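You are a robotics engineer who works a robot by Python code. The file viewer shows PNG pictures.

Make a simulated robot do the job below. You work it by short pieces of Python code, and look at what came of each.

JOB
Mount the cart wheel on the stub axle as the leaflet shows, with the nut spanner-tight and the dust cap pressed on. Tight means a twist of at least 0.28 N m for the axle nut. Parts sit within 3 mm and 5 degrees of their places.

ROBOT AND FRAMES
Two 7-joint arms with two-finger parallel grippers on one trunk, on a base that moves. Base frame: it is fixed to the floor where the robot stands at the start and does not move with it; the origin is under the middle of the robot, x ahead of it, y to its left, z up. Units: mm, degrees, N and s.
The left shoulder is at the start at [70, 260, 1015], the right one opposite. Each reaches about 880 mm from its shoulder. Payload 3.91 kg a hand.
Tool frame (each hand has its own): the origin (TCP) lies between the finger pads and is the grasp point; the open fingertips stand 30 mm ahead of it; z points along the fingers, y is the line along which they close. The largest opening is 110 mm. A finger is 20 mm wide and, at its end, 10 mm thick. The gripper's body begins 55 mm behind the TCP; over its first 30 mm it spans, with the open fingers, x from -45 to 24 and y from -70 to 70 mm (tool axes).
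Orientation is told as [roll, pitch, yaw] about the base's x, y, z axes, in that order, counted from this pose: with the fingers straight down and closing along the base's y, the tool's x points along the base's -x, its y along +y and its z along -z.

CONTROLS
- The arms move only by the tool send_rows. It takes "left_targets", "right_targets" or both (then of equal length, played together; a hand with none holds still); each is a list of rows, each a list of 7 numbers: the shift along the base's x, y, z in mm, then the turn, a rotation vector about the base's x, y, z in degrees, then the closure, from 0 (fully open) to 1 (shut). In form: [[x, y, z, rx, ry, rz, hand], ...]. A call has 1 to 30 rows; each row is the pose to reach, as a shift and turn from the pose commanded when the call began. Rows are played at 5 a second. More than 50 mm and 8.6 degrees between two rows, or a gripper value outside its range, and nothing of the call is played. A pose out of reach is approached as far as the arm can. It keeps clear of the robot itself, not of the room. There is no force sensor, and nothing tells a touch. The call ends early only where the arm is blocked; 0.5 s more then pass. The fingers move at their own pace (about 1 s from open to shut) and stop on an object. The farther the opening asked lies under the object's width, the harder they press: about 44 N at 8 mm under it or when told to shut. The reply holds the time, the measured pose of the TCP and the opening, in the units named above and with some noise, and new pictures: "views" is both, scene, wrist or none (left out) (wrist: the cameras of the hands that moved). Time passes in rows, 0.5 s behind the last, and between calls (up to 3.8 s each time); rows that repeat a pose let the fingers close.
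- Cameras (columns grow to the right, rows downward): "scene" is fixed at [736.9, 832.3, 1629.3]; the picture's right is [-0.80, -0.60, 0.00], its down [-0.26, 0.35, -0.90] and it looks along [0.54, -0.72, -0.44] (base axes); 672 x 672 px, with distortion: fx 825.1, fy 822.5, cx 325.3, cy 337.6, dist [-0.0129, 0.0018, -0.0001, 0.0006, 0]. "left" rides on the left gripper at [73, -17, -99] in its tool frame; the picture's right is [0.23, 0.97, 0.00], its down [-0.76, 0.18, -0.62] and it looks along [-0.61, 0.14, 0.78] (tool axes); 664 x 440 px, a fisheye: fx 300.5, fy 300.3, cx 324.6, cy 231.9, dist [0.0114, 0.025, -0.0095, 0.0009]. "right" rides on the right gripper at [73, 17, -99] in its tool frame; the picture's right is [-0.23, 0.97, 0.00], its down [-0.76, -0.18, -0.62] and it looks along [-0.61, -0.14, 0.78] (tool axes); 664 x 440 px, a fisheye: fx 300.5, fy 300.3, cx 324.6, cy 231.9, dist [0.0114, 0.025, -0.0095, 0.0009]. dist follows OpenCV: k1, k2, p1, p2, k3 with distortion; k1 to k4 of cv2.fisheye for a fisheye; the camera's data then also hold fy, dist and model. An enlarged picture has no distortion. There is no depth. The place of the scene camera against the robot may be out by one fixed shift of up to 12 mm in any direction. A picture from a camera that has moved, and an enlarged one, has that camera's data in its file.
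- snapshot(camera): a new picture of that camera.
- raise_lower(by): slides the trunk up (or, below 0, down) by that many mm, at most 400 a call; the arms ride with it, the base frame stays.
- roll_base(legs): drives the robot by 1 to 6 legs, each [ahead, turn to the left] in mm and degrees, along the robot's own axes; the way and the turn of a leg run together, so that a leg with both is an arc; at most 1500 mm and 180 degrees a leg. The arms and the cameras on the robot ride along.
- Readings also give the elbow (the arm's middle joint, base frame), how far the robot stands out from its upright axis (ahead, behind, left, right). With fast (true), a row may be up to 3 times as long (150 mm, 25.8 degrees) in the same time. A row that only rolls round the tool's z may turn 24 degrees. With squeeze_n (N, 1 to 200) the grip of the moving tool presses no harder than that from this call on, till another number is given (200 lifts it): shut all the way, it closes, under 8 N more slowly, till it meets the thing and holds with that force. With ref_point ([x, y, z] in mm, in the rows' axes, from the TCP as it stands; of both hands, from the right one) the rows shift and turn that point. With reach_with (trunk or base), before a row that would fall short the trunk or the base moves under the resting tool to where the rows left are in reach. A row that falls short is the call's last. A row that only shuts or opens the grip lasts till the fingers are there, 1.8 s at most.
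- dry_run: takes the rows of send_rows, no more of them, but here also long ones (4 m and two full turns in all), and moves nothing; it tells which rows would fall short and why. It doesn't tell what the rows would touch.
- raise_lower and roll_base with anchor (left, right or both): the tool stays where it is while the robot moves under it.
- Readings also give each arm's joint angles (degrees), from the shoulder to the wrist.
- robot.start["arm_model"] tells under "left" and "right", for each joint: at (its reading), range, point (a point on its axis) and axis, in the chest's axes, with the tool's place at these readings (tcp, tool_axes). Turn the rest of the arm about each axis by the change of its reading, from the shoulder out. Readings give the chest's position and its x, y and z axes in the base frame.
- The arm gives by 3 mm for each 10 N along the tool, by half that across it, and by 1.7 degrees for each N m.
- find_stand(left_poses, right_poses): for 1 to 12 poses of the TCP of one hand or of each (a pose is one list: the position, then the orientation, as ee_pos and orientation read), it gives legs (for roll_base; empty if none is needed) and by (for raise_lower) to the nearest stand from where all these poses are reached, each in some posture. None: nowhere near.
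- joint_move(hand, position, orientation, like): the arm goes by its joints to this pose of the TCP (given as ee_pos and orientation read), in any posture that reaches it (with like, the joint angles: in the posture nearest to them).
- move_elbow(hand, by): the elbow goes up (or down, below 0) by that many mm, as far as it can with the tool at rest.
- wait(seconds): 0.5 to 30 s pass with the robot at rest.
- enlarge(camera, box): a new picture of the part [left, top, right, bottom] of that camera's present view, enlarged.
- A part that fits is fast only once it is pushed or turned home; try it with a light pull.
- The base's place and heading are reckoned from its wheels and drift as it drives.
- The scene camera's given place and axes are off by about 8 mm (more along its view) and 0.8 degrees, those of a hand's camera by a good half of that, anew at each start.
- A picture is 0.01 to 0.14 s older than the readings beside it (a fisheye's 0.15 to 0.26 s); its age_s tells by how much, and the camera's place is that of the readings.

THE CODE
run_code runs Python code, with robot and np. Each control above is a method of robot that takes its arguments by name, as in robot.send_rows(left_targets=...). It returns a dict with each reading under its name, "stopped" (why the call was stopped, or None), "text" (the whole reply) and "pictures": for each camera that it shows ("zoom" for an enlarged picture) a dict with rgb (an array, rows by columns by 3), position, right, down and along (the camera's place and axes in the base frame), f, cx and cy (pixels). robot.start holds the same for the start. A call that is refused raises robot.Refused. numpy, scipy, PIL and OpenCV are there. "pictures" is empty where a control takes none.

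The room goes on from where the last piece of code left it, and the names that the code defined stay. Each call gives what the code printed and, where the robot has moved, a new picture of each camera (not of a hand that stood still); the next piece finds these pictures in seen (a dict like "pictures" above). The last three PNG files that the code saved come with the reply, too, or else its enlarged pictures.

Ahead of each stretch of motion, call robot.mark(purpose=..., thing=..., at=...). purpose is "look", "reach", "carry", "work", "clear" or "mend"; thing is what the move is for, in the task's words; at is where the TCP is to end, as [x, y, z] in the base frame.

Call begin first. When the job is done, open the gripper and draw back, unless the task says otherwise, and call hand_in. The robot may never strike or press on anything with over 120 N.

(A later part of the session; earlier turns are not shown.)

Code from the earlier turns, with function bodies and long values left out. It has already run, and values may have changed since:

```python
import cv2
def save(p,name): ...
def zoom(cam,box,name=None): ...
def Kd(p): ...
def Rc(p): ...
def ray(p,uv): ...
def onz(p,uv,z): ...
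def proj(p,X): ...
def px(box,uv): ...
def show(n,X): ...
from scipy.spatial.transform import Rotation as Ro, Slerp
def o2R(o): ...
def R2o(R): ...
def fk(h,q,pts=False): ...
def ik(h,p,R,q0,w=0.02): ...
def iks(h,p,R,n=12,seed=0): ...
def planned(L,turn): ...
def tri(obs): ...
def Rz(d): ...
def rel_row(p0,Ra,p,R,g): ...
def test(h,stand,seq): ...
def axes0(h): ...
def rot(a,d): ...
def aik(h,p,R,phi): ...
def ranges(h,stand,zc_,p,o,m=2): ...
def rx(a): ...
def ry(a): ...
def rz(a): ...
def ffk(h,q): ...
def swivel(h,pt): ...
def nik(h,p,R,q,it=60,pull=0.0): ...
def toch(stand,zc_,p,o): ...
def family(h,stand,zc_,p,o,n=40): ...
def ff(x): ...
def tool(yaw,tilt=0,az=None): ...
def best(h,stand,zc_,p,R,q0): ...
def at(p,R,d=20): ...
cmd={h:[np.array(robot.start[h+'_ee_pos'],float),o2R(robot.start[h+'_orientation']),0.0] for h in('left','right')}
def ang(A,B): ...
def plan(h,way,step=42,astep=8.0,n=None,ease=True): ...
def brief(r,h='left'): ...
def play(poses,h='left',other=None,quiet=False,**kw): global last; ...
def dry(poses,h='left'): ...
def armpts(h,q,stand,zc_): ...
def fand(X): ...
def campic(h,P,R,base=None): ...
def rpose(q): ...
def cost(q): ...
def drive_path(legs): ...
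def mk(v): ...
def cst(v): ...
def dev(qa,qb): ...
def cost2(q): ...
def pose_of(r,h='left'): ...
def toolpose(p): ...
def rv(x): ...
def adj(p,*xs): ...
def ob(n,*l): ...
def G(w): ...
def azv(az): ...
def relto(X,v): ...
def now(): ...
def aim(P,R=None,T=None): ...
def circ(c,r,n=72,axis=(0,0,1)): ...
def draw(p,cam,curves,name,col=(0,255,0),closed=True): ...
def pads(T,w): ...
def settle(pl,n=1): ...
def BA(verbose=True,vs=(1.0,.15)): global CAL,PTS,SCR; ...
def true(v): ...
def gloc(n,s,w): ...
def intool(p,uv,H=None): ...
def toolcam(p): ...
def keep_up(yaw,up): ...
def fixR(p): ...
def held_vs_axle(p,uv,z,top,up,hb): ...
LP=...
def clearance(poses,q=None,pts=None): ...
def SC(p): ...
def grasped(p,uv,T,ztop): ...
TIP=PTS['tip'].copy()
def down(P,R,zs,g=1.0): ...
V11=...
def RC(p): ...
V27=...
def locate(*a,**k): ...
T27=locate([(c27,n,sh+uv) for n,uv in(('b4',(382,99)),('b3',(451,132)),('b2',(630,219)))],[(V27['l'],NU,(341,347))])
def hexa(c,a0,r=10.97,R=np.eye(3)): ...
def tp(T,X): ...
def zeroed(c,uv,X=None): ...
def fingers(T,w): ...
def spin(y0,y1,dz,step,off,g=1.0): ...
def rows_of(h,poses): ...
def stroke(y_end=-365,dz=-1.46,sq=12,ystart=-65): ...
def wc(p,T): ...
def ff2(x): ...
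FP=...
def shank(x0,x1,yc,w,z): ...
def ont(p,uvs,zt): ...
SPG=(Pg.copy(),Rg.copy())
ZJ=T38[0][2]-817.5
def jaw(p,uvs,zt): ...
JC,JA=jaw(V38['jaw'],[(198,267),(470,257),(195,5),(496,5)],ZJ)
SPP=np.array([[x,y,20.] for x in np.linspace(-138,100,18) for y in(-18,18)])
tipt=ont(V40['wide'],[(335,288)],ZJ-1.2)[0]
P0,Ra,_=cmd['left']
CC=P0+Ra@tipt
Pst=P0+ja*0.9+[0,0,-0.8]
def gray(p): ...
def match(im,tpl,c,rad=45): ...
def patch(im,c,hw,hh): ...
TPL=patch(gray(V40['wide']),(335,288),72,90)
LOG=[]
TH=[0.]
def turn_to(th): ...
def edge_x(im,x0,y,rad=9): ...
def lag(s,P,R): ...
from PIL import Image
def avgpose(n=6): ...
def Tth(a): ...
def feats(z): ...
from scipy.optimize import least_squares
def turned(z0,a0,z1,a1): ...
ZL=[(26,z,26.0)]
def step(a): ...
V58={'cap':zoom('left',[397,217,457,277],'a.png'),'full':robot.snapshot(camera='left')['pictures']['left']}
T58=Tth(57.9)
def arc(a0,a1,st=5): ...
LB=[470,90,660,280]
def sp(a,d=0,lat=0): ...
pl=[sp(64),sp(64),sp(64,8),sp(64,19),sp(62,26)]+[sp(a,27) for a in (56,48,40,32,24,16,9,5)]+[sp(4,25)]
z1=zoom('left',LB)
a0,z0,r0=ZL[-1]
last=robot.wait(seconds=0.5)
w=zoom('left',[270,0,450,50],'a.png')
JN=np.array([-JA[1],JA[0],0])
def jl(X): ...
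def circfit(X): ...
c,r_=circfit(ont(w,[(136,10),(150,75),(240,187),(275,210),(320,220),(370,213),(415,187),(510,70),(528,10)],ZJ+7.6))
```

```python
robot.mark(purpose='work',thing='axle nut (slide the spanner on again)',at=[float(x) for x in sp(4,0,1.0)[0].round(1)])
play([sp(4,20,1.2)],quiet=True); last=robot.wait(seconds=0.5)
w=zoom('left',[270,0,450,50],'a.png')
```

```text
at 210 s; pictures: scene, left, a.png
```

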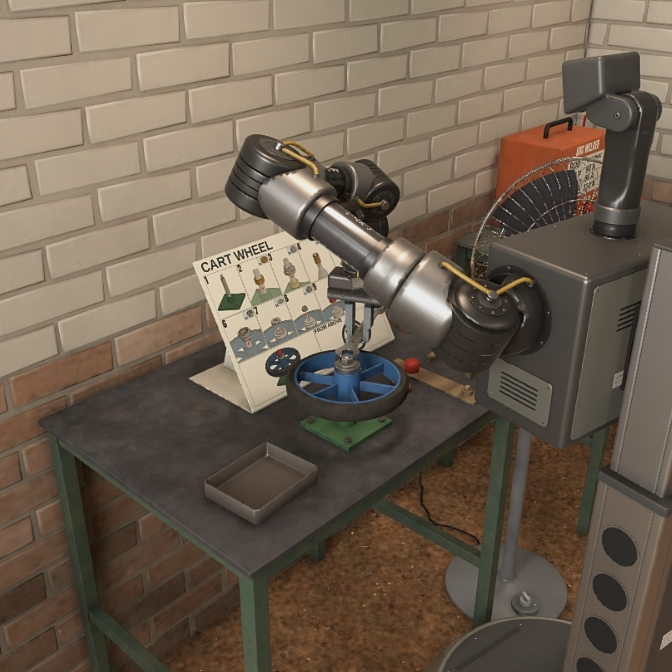

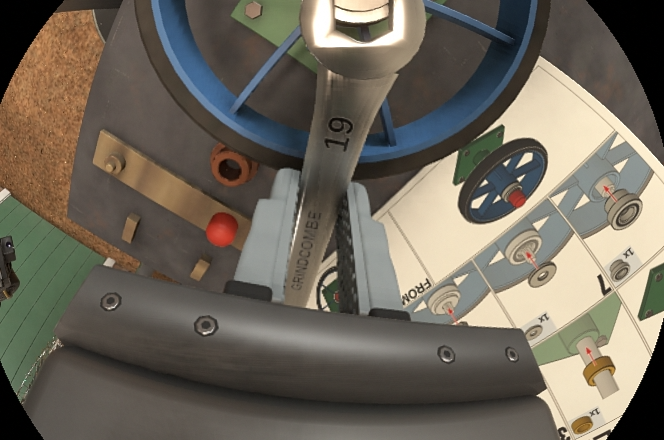

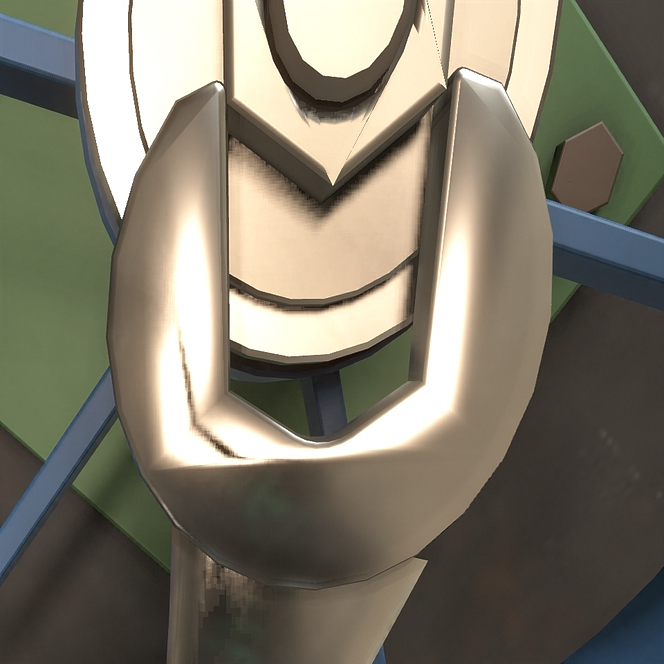

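```python
print('nut near vertex',jl(ont(w,[(333,186),(226,100),(445,85)],ZJ+0.5)))
play([sp(4,13,1.15),sp(4,5,1.05),sp(4,1.6,1.0)],quiet=True); last=robot.wait(seconds=0.5); TH[0]=4
w=zoom('left',[270,0,450,50],'a.png'); s=zoom('scene',[315,320,390,395],'b.png')
uv,m=match(gray(w),TPL,(335,288)); print(jl(ont(w,[uv],ZJ-1.2)),m)
```

```text
nut near vertex [[7.14, -0.43], [12.88, -10.25], [13.03, 9.02]]
[[0.2, -0.18]] 0.8608989715576172
at 211 s; pictures: scene, left, a.png, b.png
```

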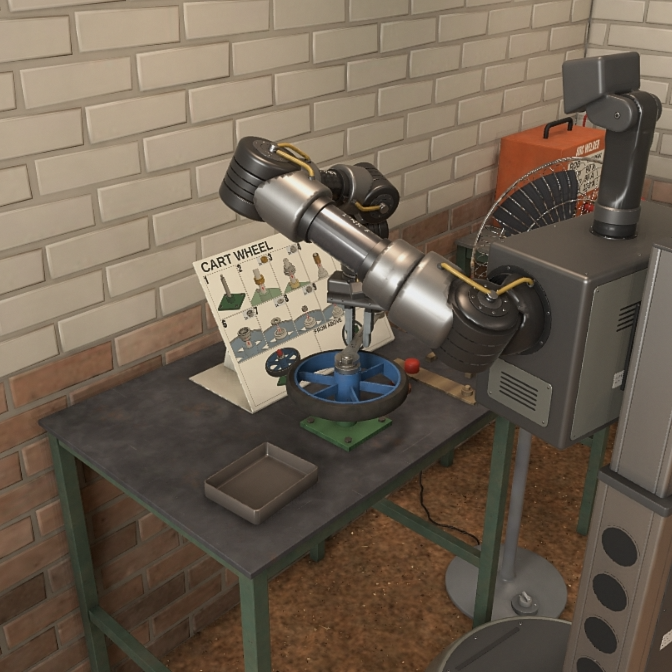

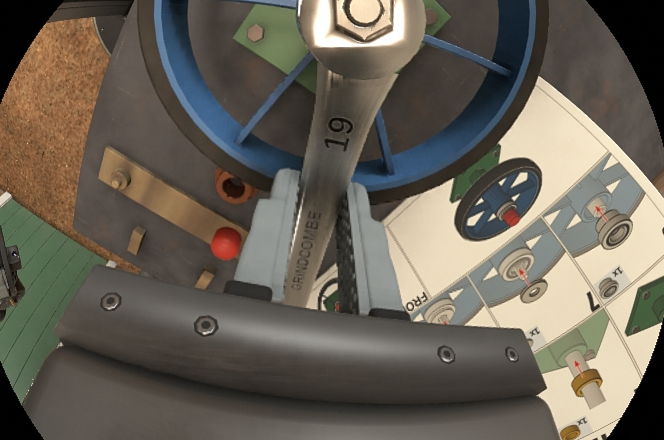

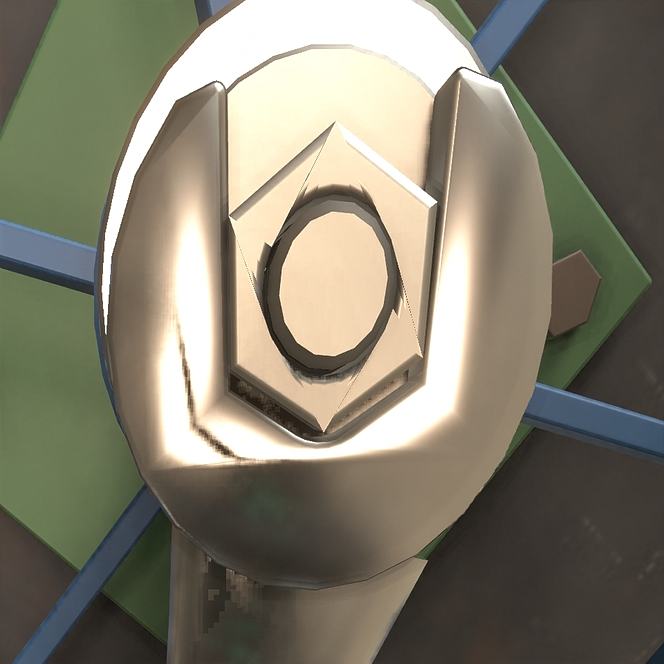

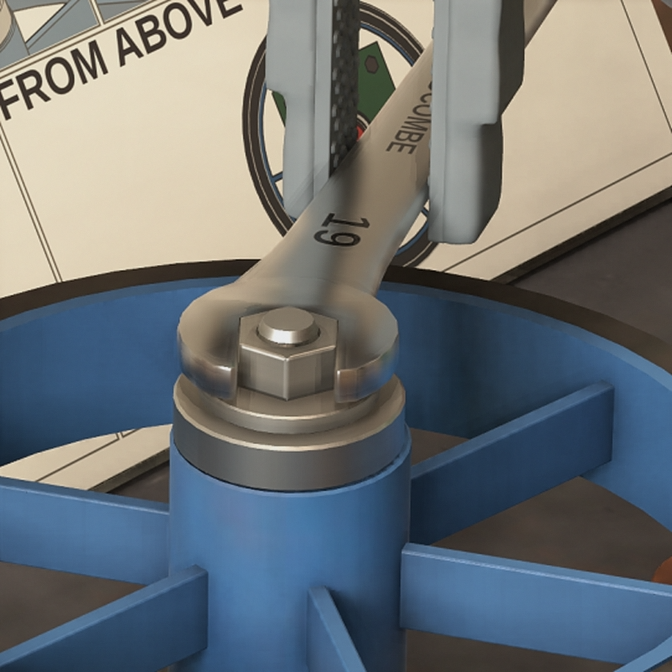

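```python
OFF=cmd['left'][0]-sp(4)[0]; print(OFF)
P,R,_=cmd['left']; print('unloaded yaw',np.degrees(Ro.from_matrix(o2R(last['left_orientation'])@R.T).as_rotvec()).round(2),np.degrees(Ro.from_matrix(toolpose(w)[1]@R.T).as_rotvec()).round(2))
CC0,Pst0=CC.copy(),Pst.copy(); CC=CC+OFF; Pst=Pst+OFF
def Tth(a): return (np.r_[(CC0+Rz(-a)@(Pst0-CC0))[:2],Pst0[2]]+[-1.1,1,0],Rz(-a)@Ra)
LB=[420,140,640,360]; ZL1=ZL; ZL=[(4,zoom('left',LB),4.0)]; N1=len(LOG)
for a in (8,13,19):
    ds,lg,t,yl=step(a)
    if lg>1.3 or abs(t[1]+.18)>1.2 or yl>0.8: break
Image.fromarray(LOG[-1]['s']['rgb']).save('b.png'); Image.fromarray(LOG[-1]['w']['rgb']).save('a.png')
```

```text
[ 1.716985   -0.78228033  0.        ]
unloaded yaw [ 0.25 -0.13 -0.18] [ 0.27 -0.02 -0.25]
th 8.0 tip shift x 0.08 y -1.23 (0.85) | yaw lag 0.52 0.33 | tangential err -1.58 -1.74 | w 19.6
   real 7.01 lag 0.99 (step 0.99) n 191 res 2.11
th 13.0 tip shift x 0.06 y -1.42 (0.85) | yaw lag 0.52 0.36 | tangential err -0.98 -1.07 | w 19.6
   real 12.10 lag 0.90 (step -0.08) n 173 res 0.47
at 214 s; pictures: scene, left, b.png, a.png
```

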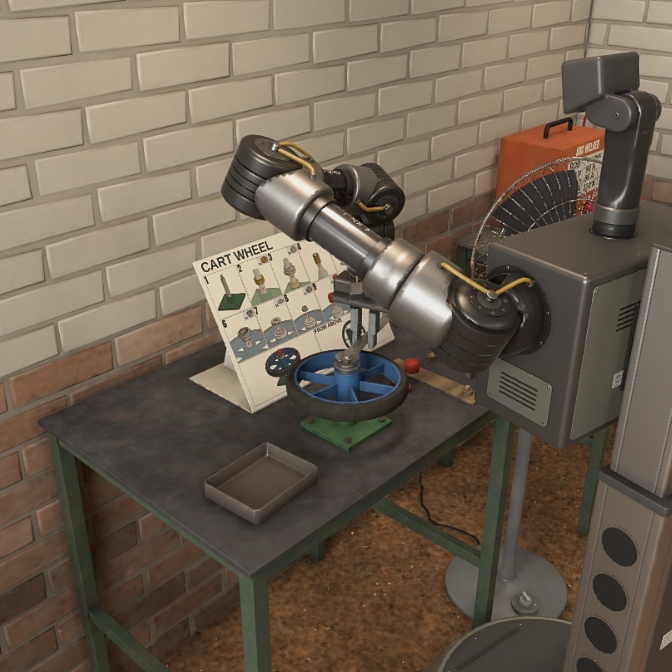

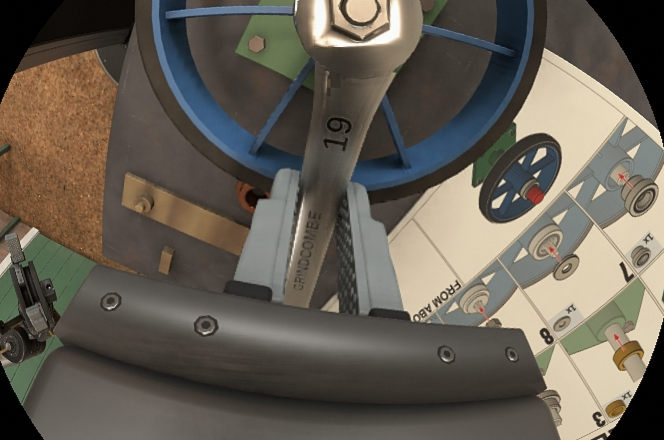

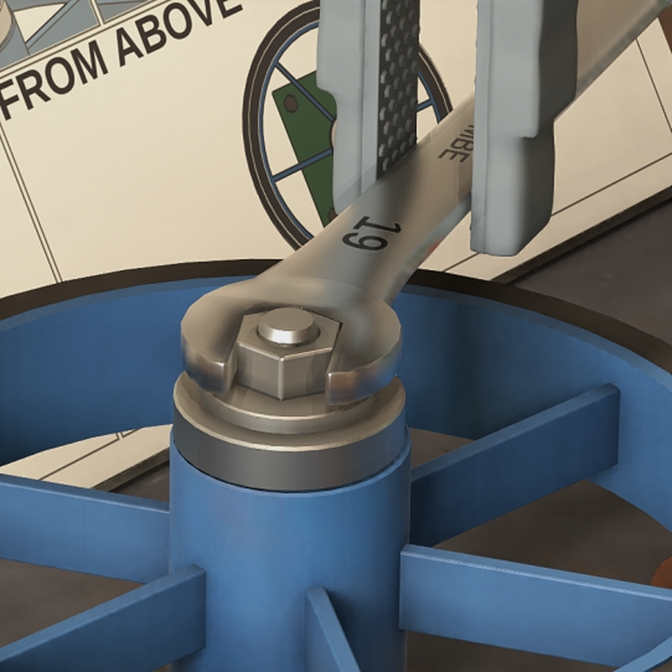

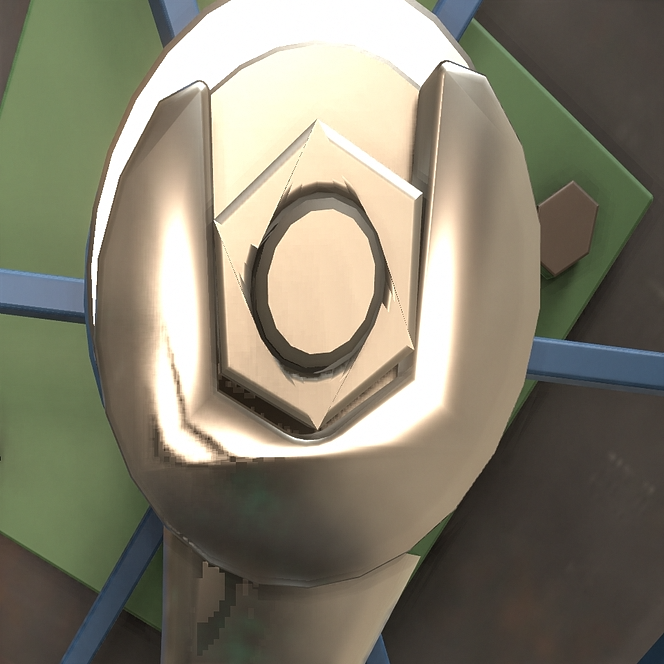

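```python
def pull(a1,dl):
    global CC,Pst
    a0=TH[0]; n=int(np.ceil((a1-a0)/3.5)); sh_=(Rz(-a1)@Ra)@JN*dl
    pl=[(sp(a0+(a1-a0)*k/n)[0]+sh_*k/n,sp(a0+(a1-a0)*k/n)[1],1.0) for k in range(1,n+1)]
    robot.mark(purpose='work',thing='axle nut (tighten with the spanner)',at=[float(x) for x in pl[-1][0].round(1)])
    play(pl,quiet=True); CC=CC+sh_; Pst=Pst+sh_; TH[0]=a1
    r=robot.wait(seconds=0.5); P,R,_=cmd['left']
    w=zoom('left',[270,0,450,50]); s=zoom('scene',[315,320,390,395]); uv,m=match(gray(w),TPL,(335,288)); t=ont(w,[uv],ZJ-1.2)[0]-tipt
    yl=np.degrees(Ro.from_matrix(o2R(r['left_orientation'])@R.T).as_rotvec())[2]; yc=np.degrees(Ro.from_matrix(toolpose(w)[1]@R.T).as_rotvec())[2]
    LOG.append(dict(th=a1,w=w,s=s,P=P,R=R,t=t)); z1=zoom('left',LB); b0,z0,r0=ZL[-1]; rr,nn,e=turned(z0,r0,z1,r0+a1-b0); ZL.append((a1,z1,rr))
    print('th',a1,'tip',t.round(2),round(m,2),'yaw lag %.2f %.2f'%(yl,yc),'real %.2f lag %.2f'%(rr,a1-rr),nn,round(e,2),'w',r['left_width'],'err',(np.array(r['left_ee_pos'])-P).round(1),(toolpose(w)[0]-P).round(1)); return t,yl,a1-rr
t,yl,lg=pull(20,-0.5)
if lg<1.8 and t[1]>-2.2: t,yl,lg=pull(28,-0.4)
Image.fromarray(LOG[-1]['s']['rgb']).save('b.png'); Image.fromarray(LOG[-1]['w']['rgb']).save('a.png')
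```

```text
th 20 tip [-0.01 -1.62  0.  ] 0.84 yaw lag 0.42 0.42 real 19.09 lag 0.91 172 0.73 w 20.1 err [ 1.3  0.5 -0.8] [1.6 0.6 0.1]
th 28 tip [ 0.03 -1.71  0.  ] 0.83 yaw lag 0.22 0.22 real 27.38 lag 0.62 176 0.54 w 20.1 err [ 1.7  0.4 -0.5] [ 3.2  2.  -0.8]
at 216 s; pictures: scene, left, b.png, a.png
```

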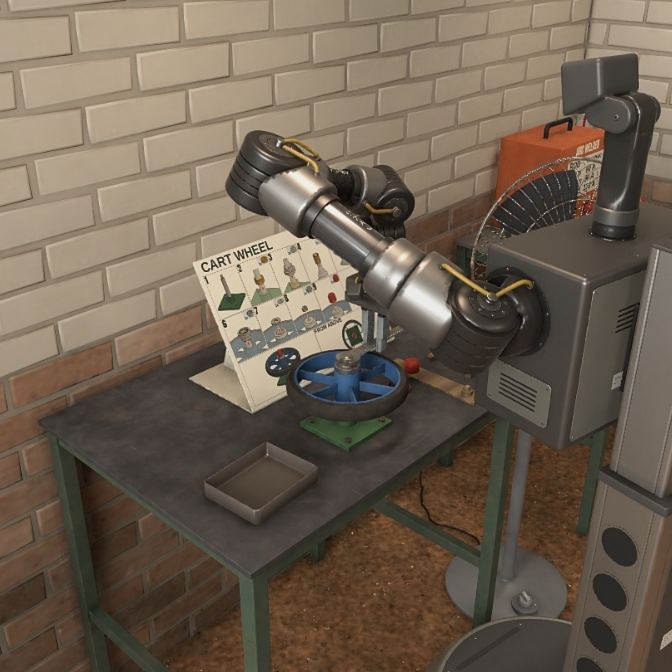

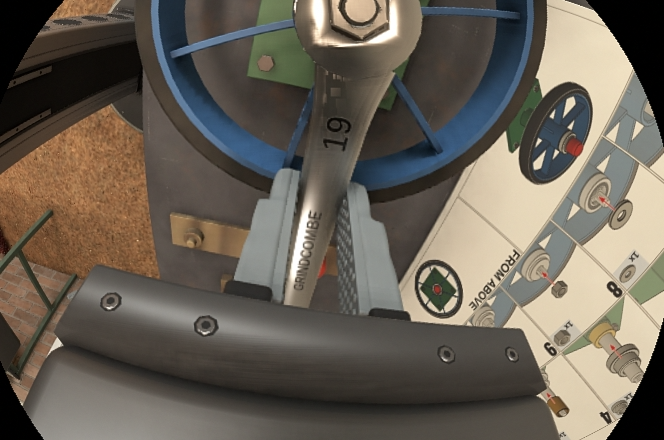

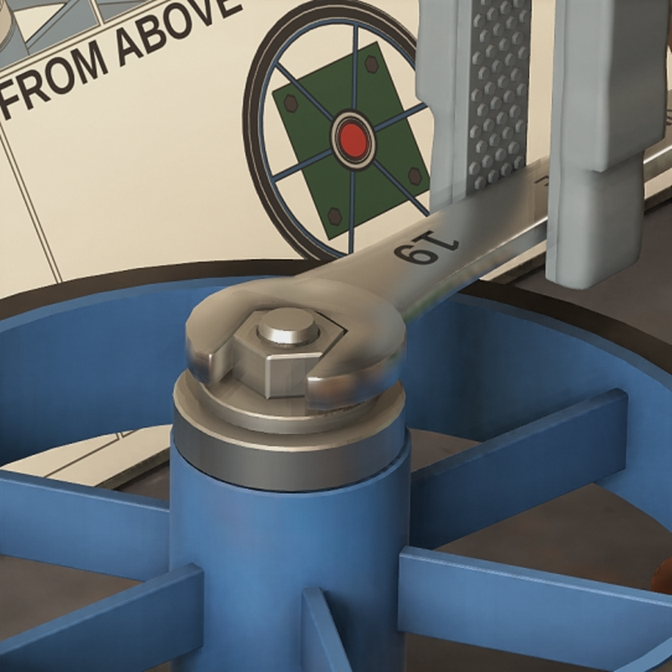

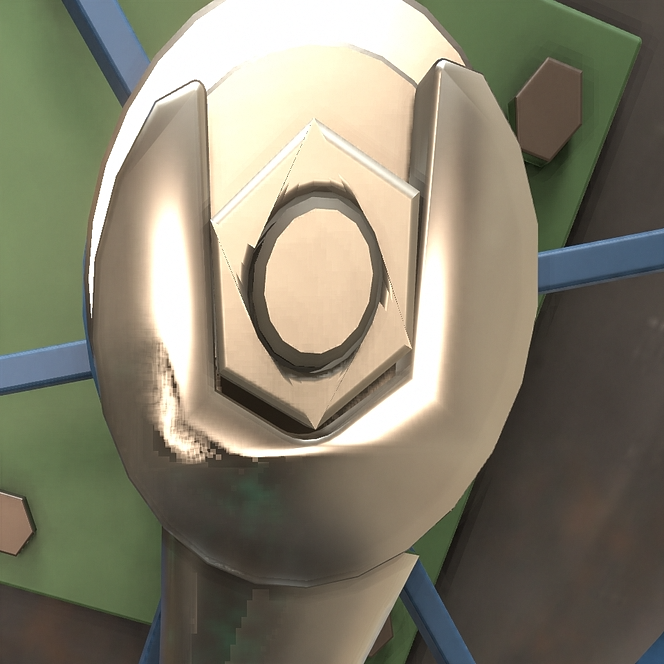

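```python
w=LOG[-1]['w']
V=ont(w,[(315,120),(418,193),(411,348),(316,429),(224,373),(212,222)],ZJ+0.5); c=V.mean(0)
az=np.degrees(np.arctan2(*(V-c)[:,[1,0]].T)); azm=np.mean((az+30+15)%60-45); print(c.round(2),az.round(1),azm)
print('SPG',SPG, np.array(SPP).shape, np.array(SPP).min(0),np.array(SPP).max(0))
ae=28-(-16.0-azm)-0.5; print(ae)
def yawof(R): return np.degrees(np.arctan2(-R[1,0],-R[0,0]))
print(yawof(sp(ae)[1]),yawof(SPG[1]),sp(ae,27,-.5)[0])
off=[sp(ae+1.5,0,-.3),sp(ae,0,-.5),sp(ae,1,-.5),sp(ae,9,-.5),sp(ae,20,-.5)]
keep=cmd['left']; cmd['left']=list(off[-1])
Pz=np.array(SPG[0]); 
back=plan('left',[(sp(ae,33,-.5)[0]+[0,0,5],sp(ae)[1],1.0),((1456,-395,980),tool(-135),1.0),((1432,-480,935),tool(-180),1.0),(Pz+[0,0,40],SPG[1],1.0),(Pz+[0,0,12],SPG[1],1.0)],step=38,astep=8)
cmd['left']=keep
dry(off+back); print(len(back)); print(clearance(back)[0]); print(clearance(back,pts=FP)[0])
SP_=np.array(SPP)
for p,R,g in back:
    X=p+SP_@R.T; print(p.round(0),round(yawof(R)),'fan %.0f leaf %.0f axle %.0f'%(np.min(np.linalg.norm(X[:,None]-np.array(FP)[None],axis=2)),np.min(np.linalg.norm(X[:,None]-np.array(LP)[None],axis=2)),np.min(np.linalg.norm(X[:,:2]-[1455,-214],axis=1))))
```

```text
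[83.89 -4.65 17.14] [ -18.8   40.6  100.9  161.2 -139.9  -79.3] -19.20009420696584
SPG (array([1426.1692459 , -534.73007463,  835.48511458]), array([[ 0.99265332, -0.1209933 ,  0.        ],
       [-0.1209933 , -0.99265332,  0.        ],
       [ 0.        ,  0.        , -1.        ]])) (36, 3) [-138.  -18.   20.] [100.  18.  20.]
24.29990579303416
-92.4177669510021 173.05056751934404 [1460.60240751 -323.74383999  958.64324644]
dry 21 rows: every row is in reach
16
[(197, 138), (198, 139), (199, 141), (201, 144), (202, 147), (203, 151), (203, 154), (203, 158), (202, 161), (201, 160), (198, 154), (194, 147), (185, 138), (172, 125), (155, 107), (148, 100)]
[(248, 255), (234, 239), (224, 226), (215, 216), (207, 207), (197, 191), (184, 172), (171, 153), (156, 135), (140, 118), (123, 103), (104, 88), (74, 62), (45, 37), (34, 30), (34, 31)]
[1462. -334.  965.] -94 fan 163 leaf 160 axle 19
[1462. -350.  970.] -102 fan 146 leaf 160 axle 35
[1461. -362.  974.] -109 fan 134 leaf 150 axle 52
[1460. -371.  977.] -117 fan 129 leaf 141 axle 69
[1458. -380.  979.] -124 fan 130 leaf 133 axle 86
[1457. -390.  980.] -132 fan 134 leaf 125 axle 106
[1455. -403.  979.] -140 fan 137 leaf 117 axle 128
[1451. -415.  976.] -147 fan 142 leaf 111 axle 150
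[1447. -428.  970.] -155 fan 149 leaf 105 axle 173
[1442. -442.  961.] -162 fan 155 leaf 100 axle 196
[1437. -457.  951.] -170 fan 153 leaf 95 axle 219
[1433. -474.  939.] -178 fan 143 leaf 91 axle 241
[1429. -500.  921.] 178 fan 123 leaf 82 axle 269
[1427. -526.  896.] 175 fan 105 leaf 70 axle 296
[1426. -535.  862.] 173 fan 110 leaf 53 axle 304
[1426. -535.  847.] 173 fan 117 leaf 46 axle 304
at 216 s; pictures: scene
```

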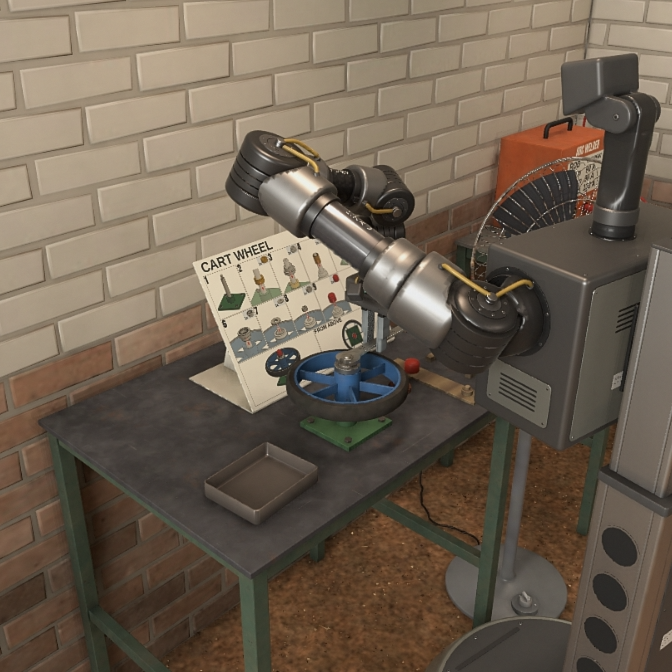

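```python
robot.mark(purpose='carry',thing='spanner (back to its rests)',at=[float(x) for x in Pz.round(1)])
play(off[:2],quiet=True)
w=zoom('left',[270,0,450,50],'c.png'); uv,m=match(gray(w),TPL,(335,288)); t=ont(w,[uv],ZJ-1.2)[0]-tipt; P,R,_=cmd['left']
print('eased: tip',t.round(2),'yaw',np.degrees(Ro.from_matrix(o2R(last['left_orientation'])@R.T).as_rotvec()).round(2),(np.array(last['left_ee_pos'])-P).round(1))
r=play(off[3:]+back+[(Pz+[0,0,4],SPG[1],1.0),(Pz+[0,0,0.5],SPG[1],1.0)])
zoom('right',[395,70,455,130],'b.png'); s=zoom('scene',[315,320,390,395],'a.png')
```

```text
eased: tip [ 0.27 -0.25  0.  ] yaw [-0.1   0.1  -0.38] [-0.3  0.3 -1. ]
t 221.4 stopped None | pos [1424.1, -533.4, 836.5] ori [0.0, 0.1, 173.2] w 19.9 
 q [106.0, -16.4, -119.2, 88.9, -56.5, 15.8, 26.2] elbow [1455.1, -326.5, 1212.3] chest [1021.7, -324.2, 1133.2]
 meas-cmd [-2.07  1.33  0.51] [-0.01 -0.1   0.15]
at 221 s; pictures: scene, left, c.png, b.png, a.png
```

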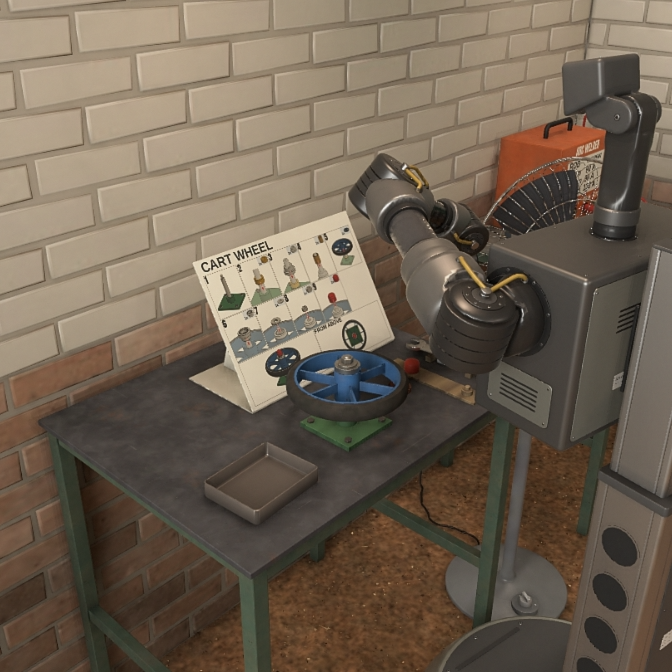

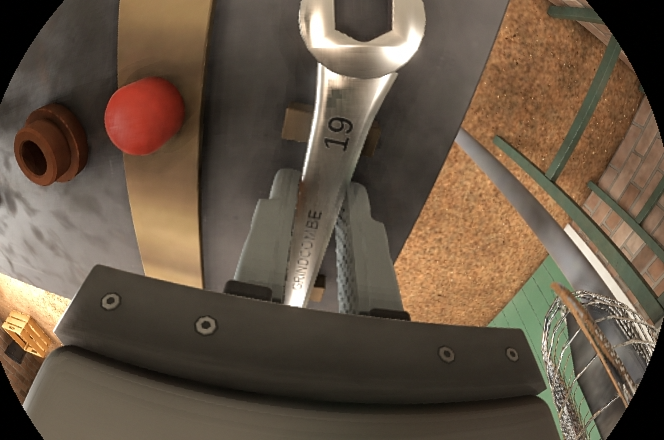

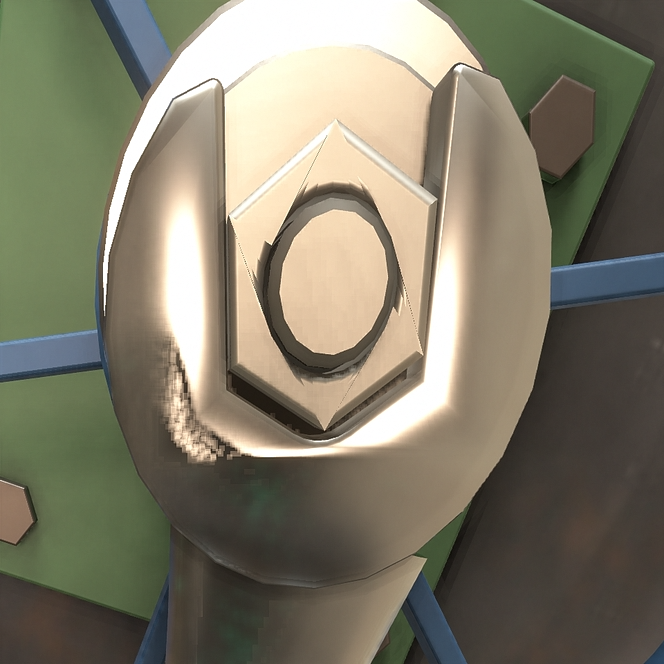

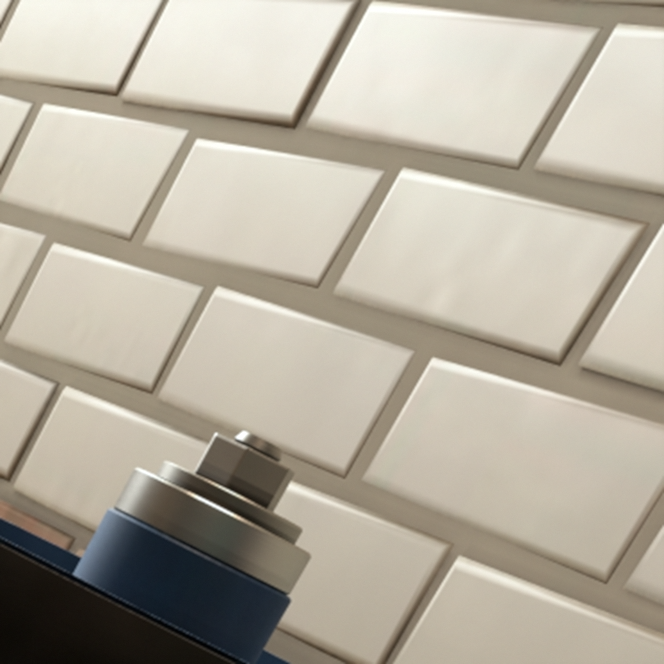

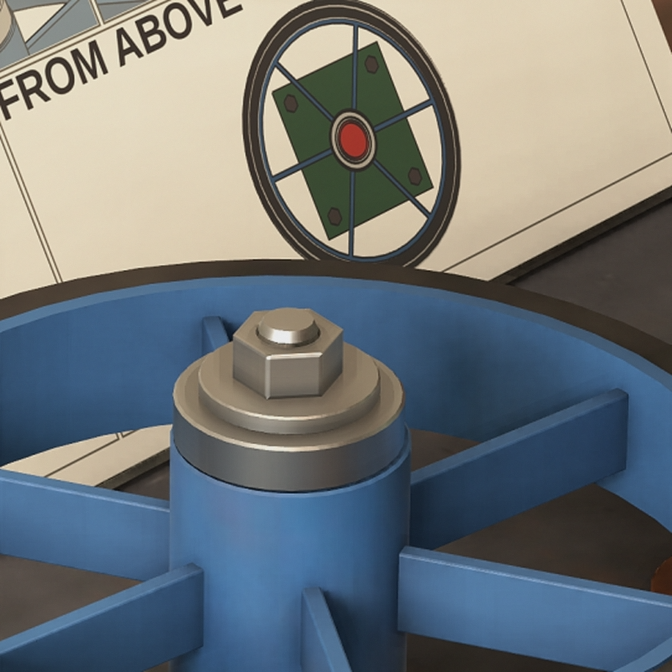

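```python
Tsp=(cmd['left'][0]+[-1.3,1.0,0],cmd['left'][1])
Vsp=zoom('left',[90,60,200,170],'a.png')
Sc=zoom('scene',[395,348,431,384],'b.png')
Lf=zoom('scene',[295,280,375,345],'c.png')
def redmask(p):
    a=p['rgb'].astype(float); m=(a[...,0]>1.9*a[...,1])&(a[...,0]>1.9*a[...,2])&(a[...,0]>50)&(a[...,1]<1.45*a[...,2]+12)
    m=cv2.morphologyEx(m.astype(np.uint8),cv2.MORPH_OPEN,np.ones((5,5),np.uint8)); cs,_=cv2.findContours(m,cv2.RETR_EXTERNAL,cv2.CHAIN_APPROX_NONE); c=max(cs,key=cv2.contourArea); return cv2.convexHull(c)
print(toolpose(Vsp)[0],Tsp[0], T27[0] if 'T27' in globals() else None, type(V27['cap']), type(V11['cap']))
```

```text
[1425.61538573 -532.3821256   837.04253695] [1424.8692459  -533.73007463  835.98511458] [1381.15157138 -444.0996336   863.04716012] <class 'dict'> <class 'dict'>
at 221 s; pictures: a.png, b.png, c.png
```

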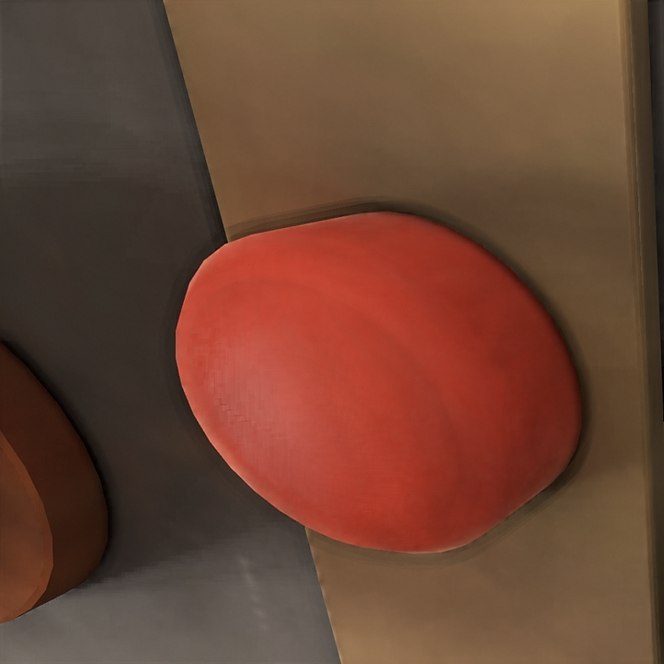

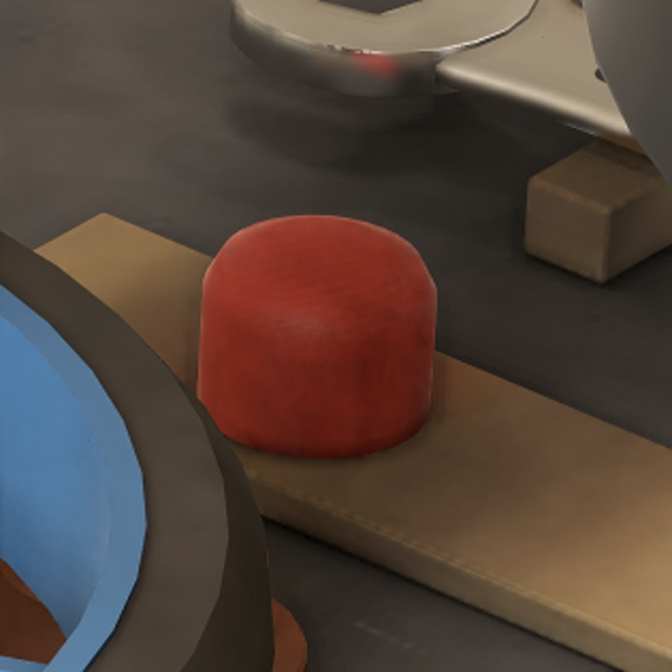

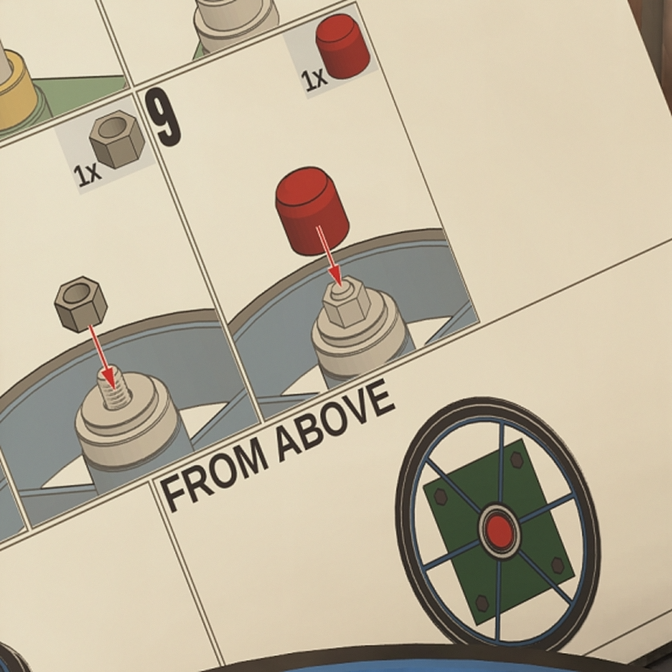

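```python
DIRS=np.array([[np.cos(a),np.sin(a)] for a in np.radians(np.arange(0,360,10))])
def sup(uv): return (np.array(uv,float).reshape(-1,2)@DIRS.T).max(0)
def capmodel(x,y,z0,r,h1,r2,h2):
    a=np.radians(np.arange(0,360,6)); c=np.c_[np.cos(a),np.sin(a)]
    return np.vstack([np.c_[c*rr+[x,y],np.full(len(a),zz)] for rr,zz in((r,z0),(r,z0+h1),(r2,z0+h2))])
views=[(wc(Vsp,Tsp),Vsp),(wc(V58['cap'],T58),V58['cap']),(wc(V27['cap'],T27),V27['cap']),(SC(Sc),Sc)]
H=[sup(redmask(p)) for c,p in views]
def res(x,vs=(0,1,2,3),shift=True):
    out=[]
    for i in vs:
        c,p=views[i]; X=capmodel(*x[:7]); d=np.linalg.norm(X.mean(0)-c['position']); e=(sup(proj(c,X))-H[i])*d/p['f']
        A=DIRS; s=np.linalg.lstsq(A,e,rcond=None)[0]; out+= list(e-A@s)+list(s*(1.0 if i==0 else .5 if i<3 else .15))
    return np.array(out)
s=least_squares(res,[1464,-451,805,14,20,11,25],loss='soft_l1',f_scale=.3); print(s.x.round(2),np.abs(s.fun).mean()); CAPM=s.x.copy()
for i in range(4): print(i,(s.fun.reshape(4,-1)[i,-2:]/(1.0 if i==0 else .5 if i<3 else .15)).round(2))
ims=[]
for c,p in views:
    im=p['rgb'].copy(); 
    for u in proj(c,capmodel(*CAPM)): cv2.circle(im,(int(u[0]),int(u[1])),2,(0,255,0),-1)
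    cv2.polylines(im,[redmask(p)],True,(0,128,255),1); ims.append(cv2.resize(im,(500,500)))
Image.fromarray(np.vstack([np.hstack(ims[:2]),np.hstack(ims[2:])])).save('a.png')
```

```text
[1463.34 -454.63  806.11   15.31   16.73   13.63   20.69] 0.12011367841202586
0 [-0.18  0.21]
1 [3.52 1.11]
2 [ 0.95 -1.49]
3 [-1.26 -0.65]
at 221 s; pictures: a.png
```

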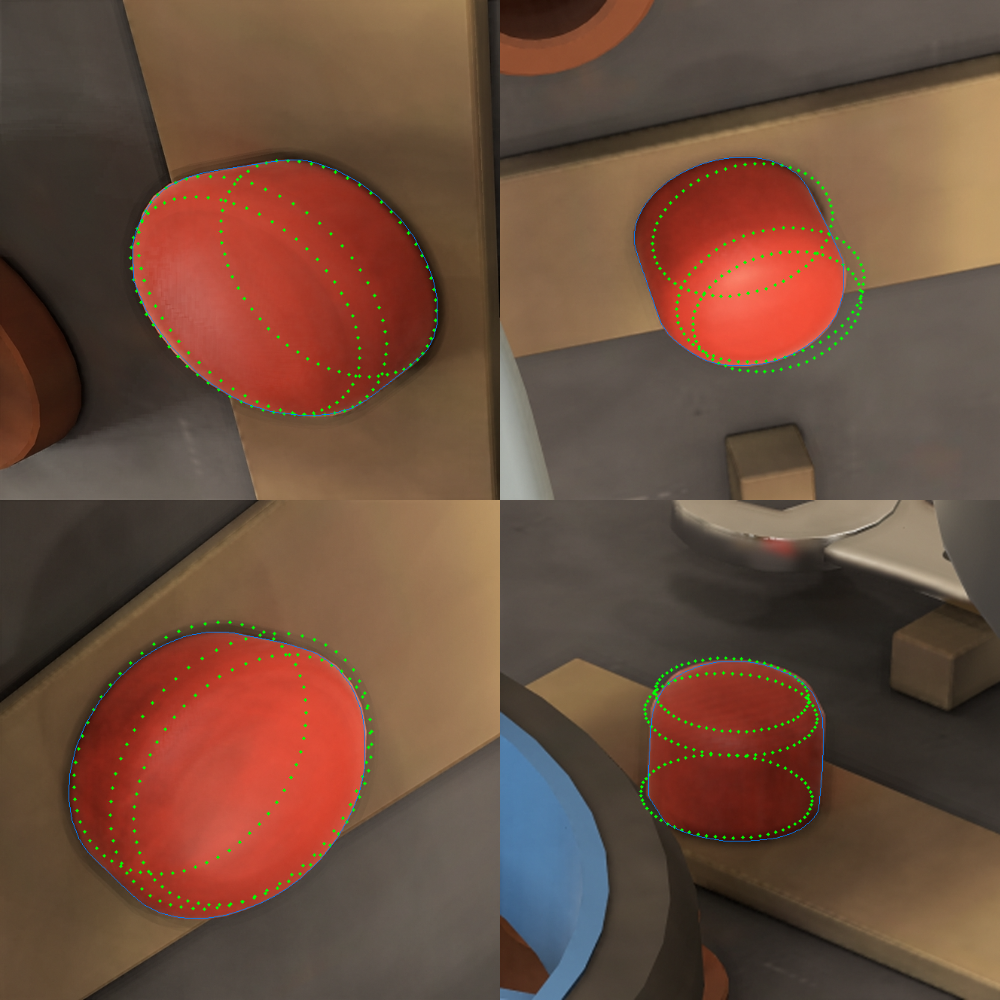

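```python
rp=robot.snapshot(camera='right')['pictures']['right']; d=np.array(rp['position'])-TIP; print('right cam az',np.degrees(np.arctan2(d[1],d[0])),d)
CP=np.array([1463.0,-454.3,842.0])+[1.2,-1.0,0]; Rcap=tool(-178)
keep=cmd['left']; P0,R0,_=keep
rel=[(P0,R0,G(44))]
cmd['left']=list(rel[-1])
go=plan('left',[(P0+[0,0,28],R0,G(44)),((1442,-505,882),tool(-183),G(48)),(CP+[0,0,30],Rcap,G(50))],step=30)
cmd['left']=keep
dry(rel+go); print(clearance(go+[(CP,Rcap,0)])[0],clearance(go+[(CP,Rcap,0)],pts=FP)[0]); print([p[0].round().tolist() for p in go])
```

```text
right cam az -127.63009571997895 [-385.50725525 -500.0478078   -29.12909822]
dry 46 rows: left hand would fall short: row 12, 13 (row 12: joint 5, 7 at its end (1 is at the shoulder); short by 5.0 mm and 18.0 degrees; another posture of the arm reaches the last pose; with reach_with the robot looks for a place from which the rows are in reach)
[(151, 104), (157, 110), (158, 112), (159, 116), (159, 122), (160, 122), (160, 117), (160, 112), (160, 107), (160, 104), (160, 102), (160, 101), (160, 101), (159, 101), (159, 102), (159, 104), (158, 106), (158, 109), (157, 113), (157, 117), (156, 122), (155, 127), (155, 132), (154, 130), (154, 124), (153, 118), (152, 112), (152, 107), (151, 102), (150, 98), (150, 94), (149, 91), (148, 89), (147, 88), (146, 87), (145, 87), (144, 88), (143, 89), (142, 91), (141, 94), (140, 97), (139, 100), (138, 94), (136, 90), (136, 89), (121, 74)] [(34, 31), (34, 29), (34, 29), (35, 26), (36, 27), (37, 33), (37, 38), (39, 46), (40, 54), (41, 54), (43, 56), (44, 60), (46, 64), (48, 62), (50, 62), (51, 64), (53, 68), (55, 62), (57, 55), (59, 51), (61, 50), (63, 53), (65, 59), (67, 60), (69, 58), (71, 60), (73, 64), (75, 71), (77, 79), (79, 89), (82, 95), (84, 97), (86, 100), (89, 104), (92,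 109), (94, 109), (97, 110), (100, 113), (102, 112), (105, 108), (108, 105), (111, 104), (114, 104), (117, 107), (118, 108), (118, 111)]
[[1426.0, -535.0, 854.0], [1426.0, -535.0, 865.0], [1426.0, -534.0, 867.0], [1427.0, -534.0, 869.0], [1427.0, -533.0, 871.0], [1427.0, -533.0, 873.0], [1428.0, -532.0, 874.0], [1428.0, -531.0, 875.0], [1429.0, -529.0, 876.0], [1430.0, -528.0, 877.0], [1431.0, -527.0, 878.0], [1431.0, -525.0, 879.0], [1432.0, -524.0, 880.0], [1433.0, -522.0, 880.0], [1434.0, -520.0, 881.0], [1435.0, -518.0, 881.0], [1436.0, -517.0, 881.0], [1437.0, -515.0, 882.0], [1438.0, -513.0, 882.0], [1439.0, -511.0, 882.0], [1440.0, -509.0, 882.0], [1441.0, -508.0, 882.0], [1442.0, -506.0, 882.0], [1443.0, -504.0, 882.0], [1443.0, -502.0, 882.0], [1444.0, -500.0, 882.0], [1445.0, -498.0, 882.0], [1446.0, -496.0, 882.0], [1447.0, -494.0, 881.0], [1448.0, -492.0, 881.0], [1449.0, -490.0, 881.0], [1450.0, -488.0, 881.0], [1451.0, -485.0, 880.0], [1452.0, -483.0, 880.0], [1453.0, -480.0, 879.0], [1454.0, -478.0, 879.0], [1456.0, -475.0, 878.0], [1457.0, -473.0, 878.0], [1458.0, -470.0, 877.0], [1459.0, -468.0, 876.0], [1460.0, -465.0, 875.0], [1461.0, -462.0, 874.0], [1463.0, -459.0, 873.0], [1464.0, -456.0, 872.0], [1464.0, -455.0, 872.0]]
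at 221 s; pictures: scene
```

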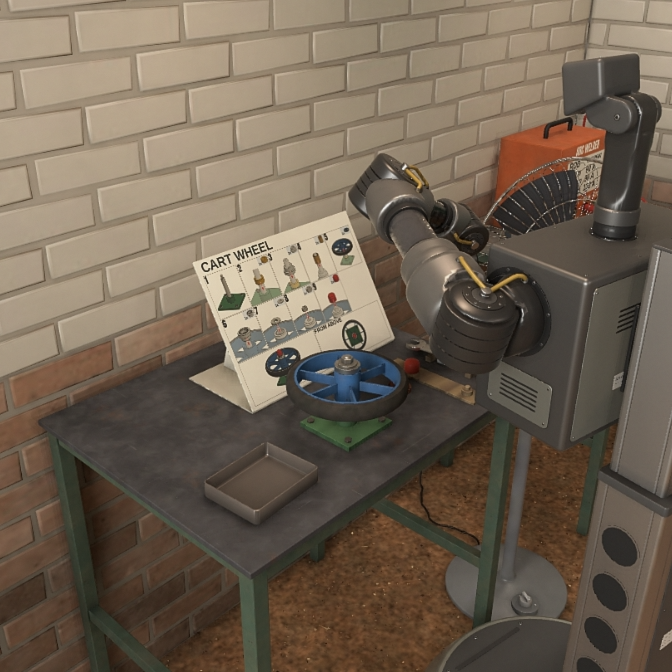

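```python
import types
names=set()
for f in [tool,G,plan,play,rows_of,dry,brief,clearance,nik,armpts,wc,SC,RC,toolcam,toolpose,ont,intool,grasped,held_vs_axle,o2R,ang,down,settle,proj,ray,adj,Kd,Rc,zoom,save,draw,circ,match,gray]:
    for n_ in f.__code__.co_names:
        if n_ in globals() and not callable(globals()[n_]) and not isinstance(globals()[n_],types.ModuleType): names.add((n_,f.__name__))
print(sorted(names))
```

```text
[('CAL', 'RC'), ('CAL', 'SC'), ('CAL', 'intool'), ('CAL', 'toolcam'), ('HP', 'clearance'), ('LP', 'clearance'), ('MR', 'toolpose'), ('MT', 'toolpose'), ('R0', 'o2R'), ('R0', 'tool'), ('RG', 'nik'), ('ST', 'clearance'), ('T', 'Rc'), ('T', 'adj'), ('T', 'ang'), ('T', 'armpts'), ('T', 'brief'), ('T', 'clearance'), ('T', 'grasped'), ('T', 'intool'), ('T', 'nik'), ('T', 'ray'), ('T', 'toolcam'), ('T', 'toolpose'), ('ZC', 'clearance'), ('cmd', 'brief'), ('cmd', 'held_vs_axle'), ('cmd', 'plan'), ('cmd', 'play'), ('cmd', 'rows_of'), ('last', 'clearance'), ('last', 'play'), ('r_', 'nik'), ('r_', 'plan'), ('robot', 'dry'), ('robot', 'play'), ('robot', 'zoom')]
at 221 s; pictures: none, as the robot has not moved
```

```python
R0=np.diag([-1.,1,-1]); print(ang(o2R(last['left_orientation']),cmd['left'][1]), ang(tool(-187),cmd['left'][1]))
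Rcap=tool(-184)
keep=cmd['left']; Pa,Rsp,_=keep
rel=[(Pa,Rsp,G(40))]
cmd['left']=list(rel[-1])
go=plan('left',[(Pa+[0,0,28],Rsp,G(42)),((1442,-505,880),tool(-186),G(47)),(CP+[0,0,30],Rcap,G(50))],step=30)
cmd['left']=keep
dry(rel+go); print(clearance(go+[(CP,Rcap,0)])[0],clearance(go+[(CP,Rcap,0)],pts=FP)[0]); print([p[0].round().tolist() for p in go])
```

```text
0.1798056189515456 0.05056751934402885
dry 7 rows: every row is in reach
[(150, 102), (158, 110), (155, 107), (148, 100), (140, 92), (136, 88), (121, 73)] [(34, 31), (41, 35), (62, 55), (86, 79), (109, 101), (118, 110), (118, 113)]
[[1426.0, -535.0, 851.0], [1430.0, -528.0, 872.0], [1440.0, -508.0, 880.0], [1451.0, -486.0, 879.0], [1461.0, -464.0, 875.0], [1464.0, -455.0, 872.0]]
at 221 s; pictures: scene
```

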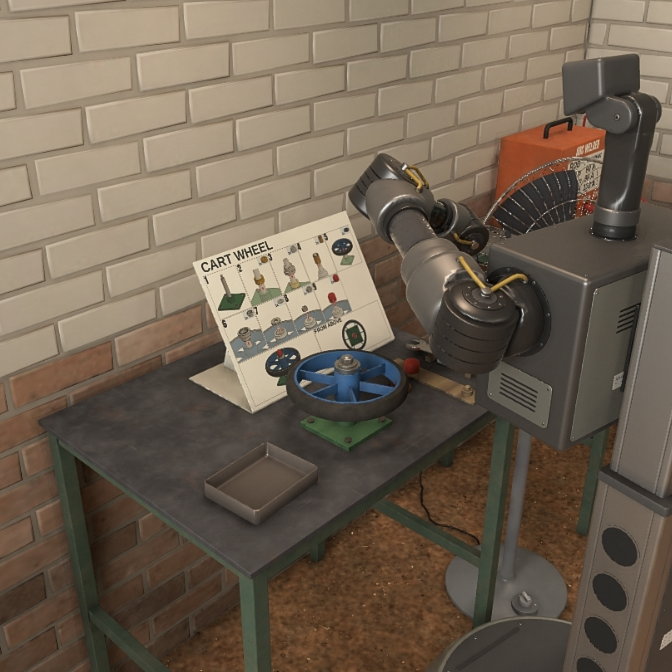

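```python
robot.mark(purpose='clear',thing='spanner',at=[float(x) for x in (Pa+[0,0,28]).round(1)])
play(rel,quiet=True,squeeze_n=35)
print(last['left_width'])
robot.mark(purpose='reach',thing='dust cap',at=[float(x) for x in CP.round(1)])
play(go); last=robot.wait(seconds=0.5)
Th=(cmd['left'][0]+[-1.2,1.0,0],cmd['left'][1])
f=robot.snapshot(camera='left')['pictures']['left']; u=proj(wc(f,Th),[1463,-454.3,817]); print(u)
Vh=zoom('left',[u[0]-55,u[1]-55,u[0]+55,u[1]+55],'a.png')
```

```text
40.2
t 223.8 stopped None | pos [1462.5, -454.4, 873.1] ori [0.2, 0.1, 175.8] w 49.4 
 q [110.4, -2.9, -118.7, 102.1, -56.9, 13.9, 26.7] elbow [1494.0, -247.1, 1253.7] chest [1022.7, -326.8, 1135.3]
 meas-cmd [-1.7  0.9  1.1] [-0.21 -0.09 -0.2 ]
[319.29726129 170.3244439 ]
at 224 s; pictures: scene, left, a.png
```

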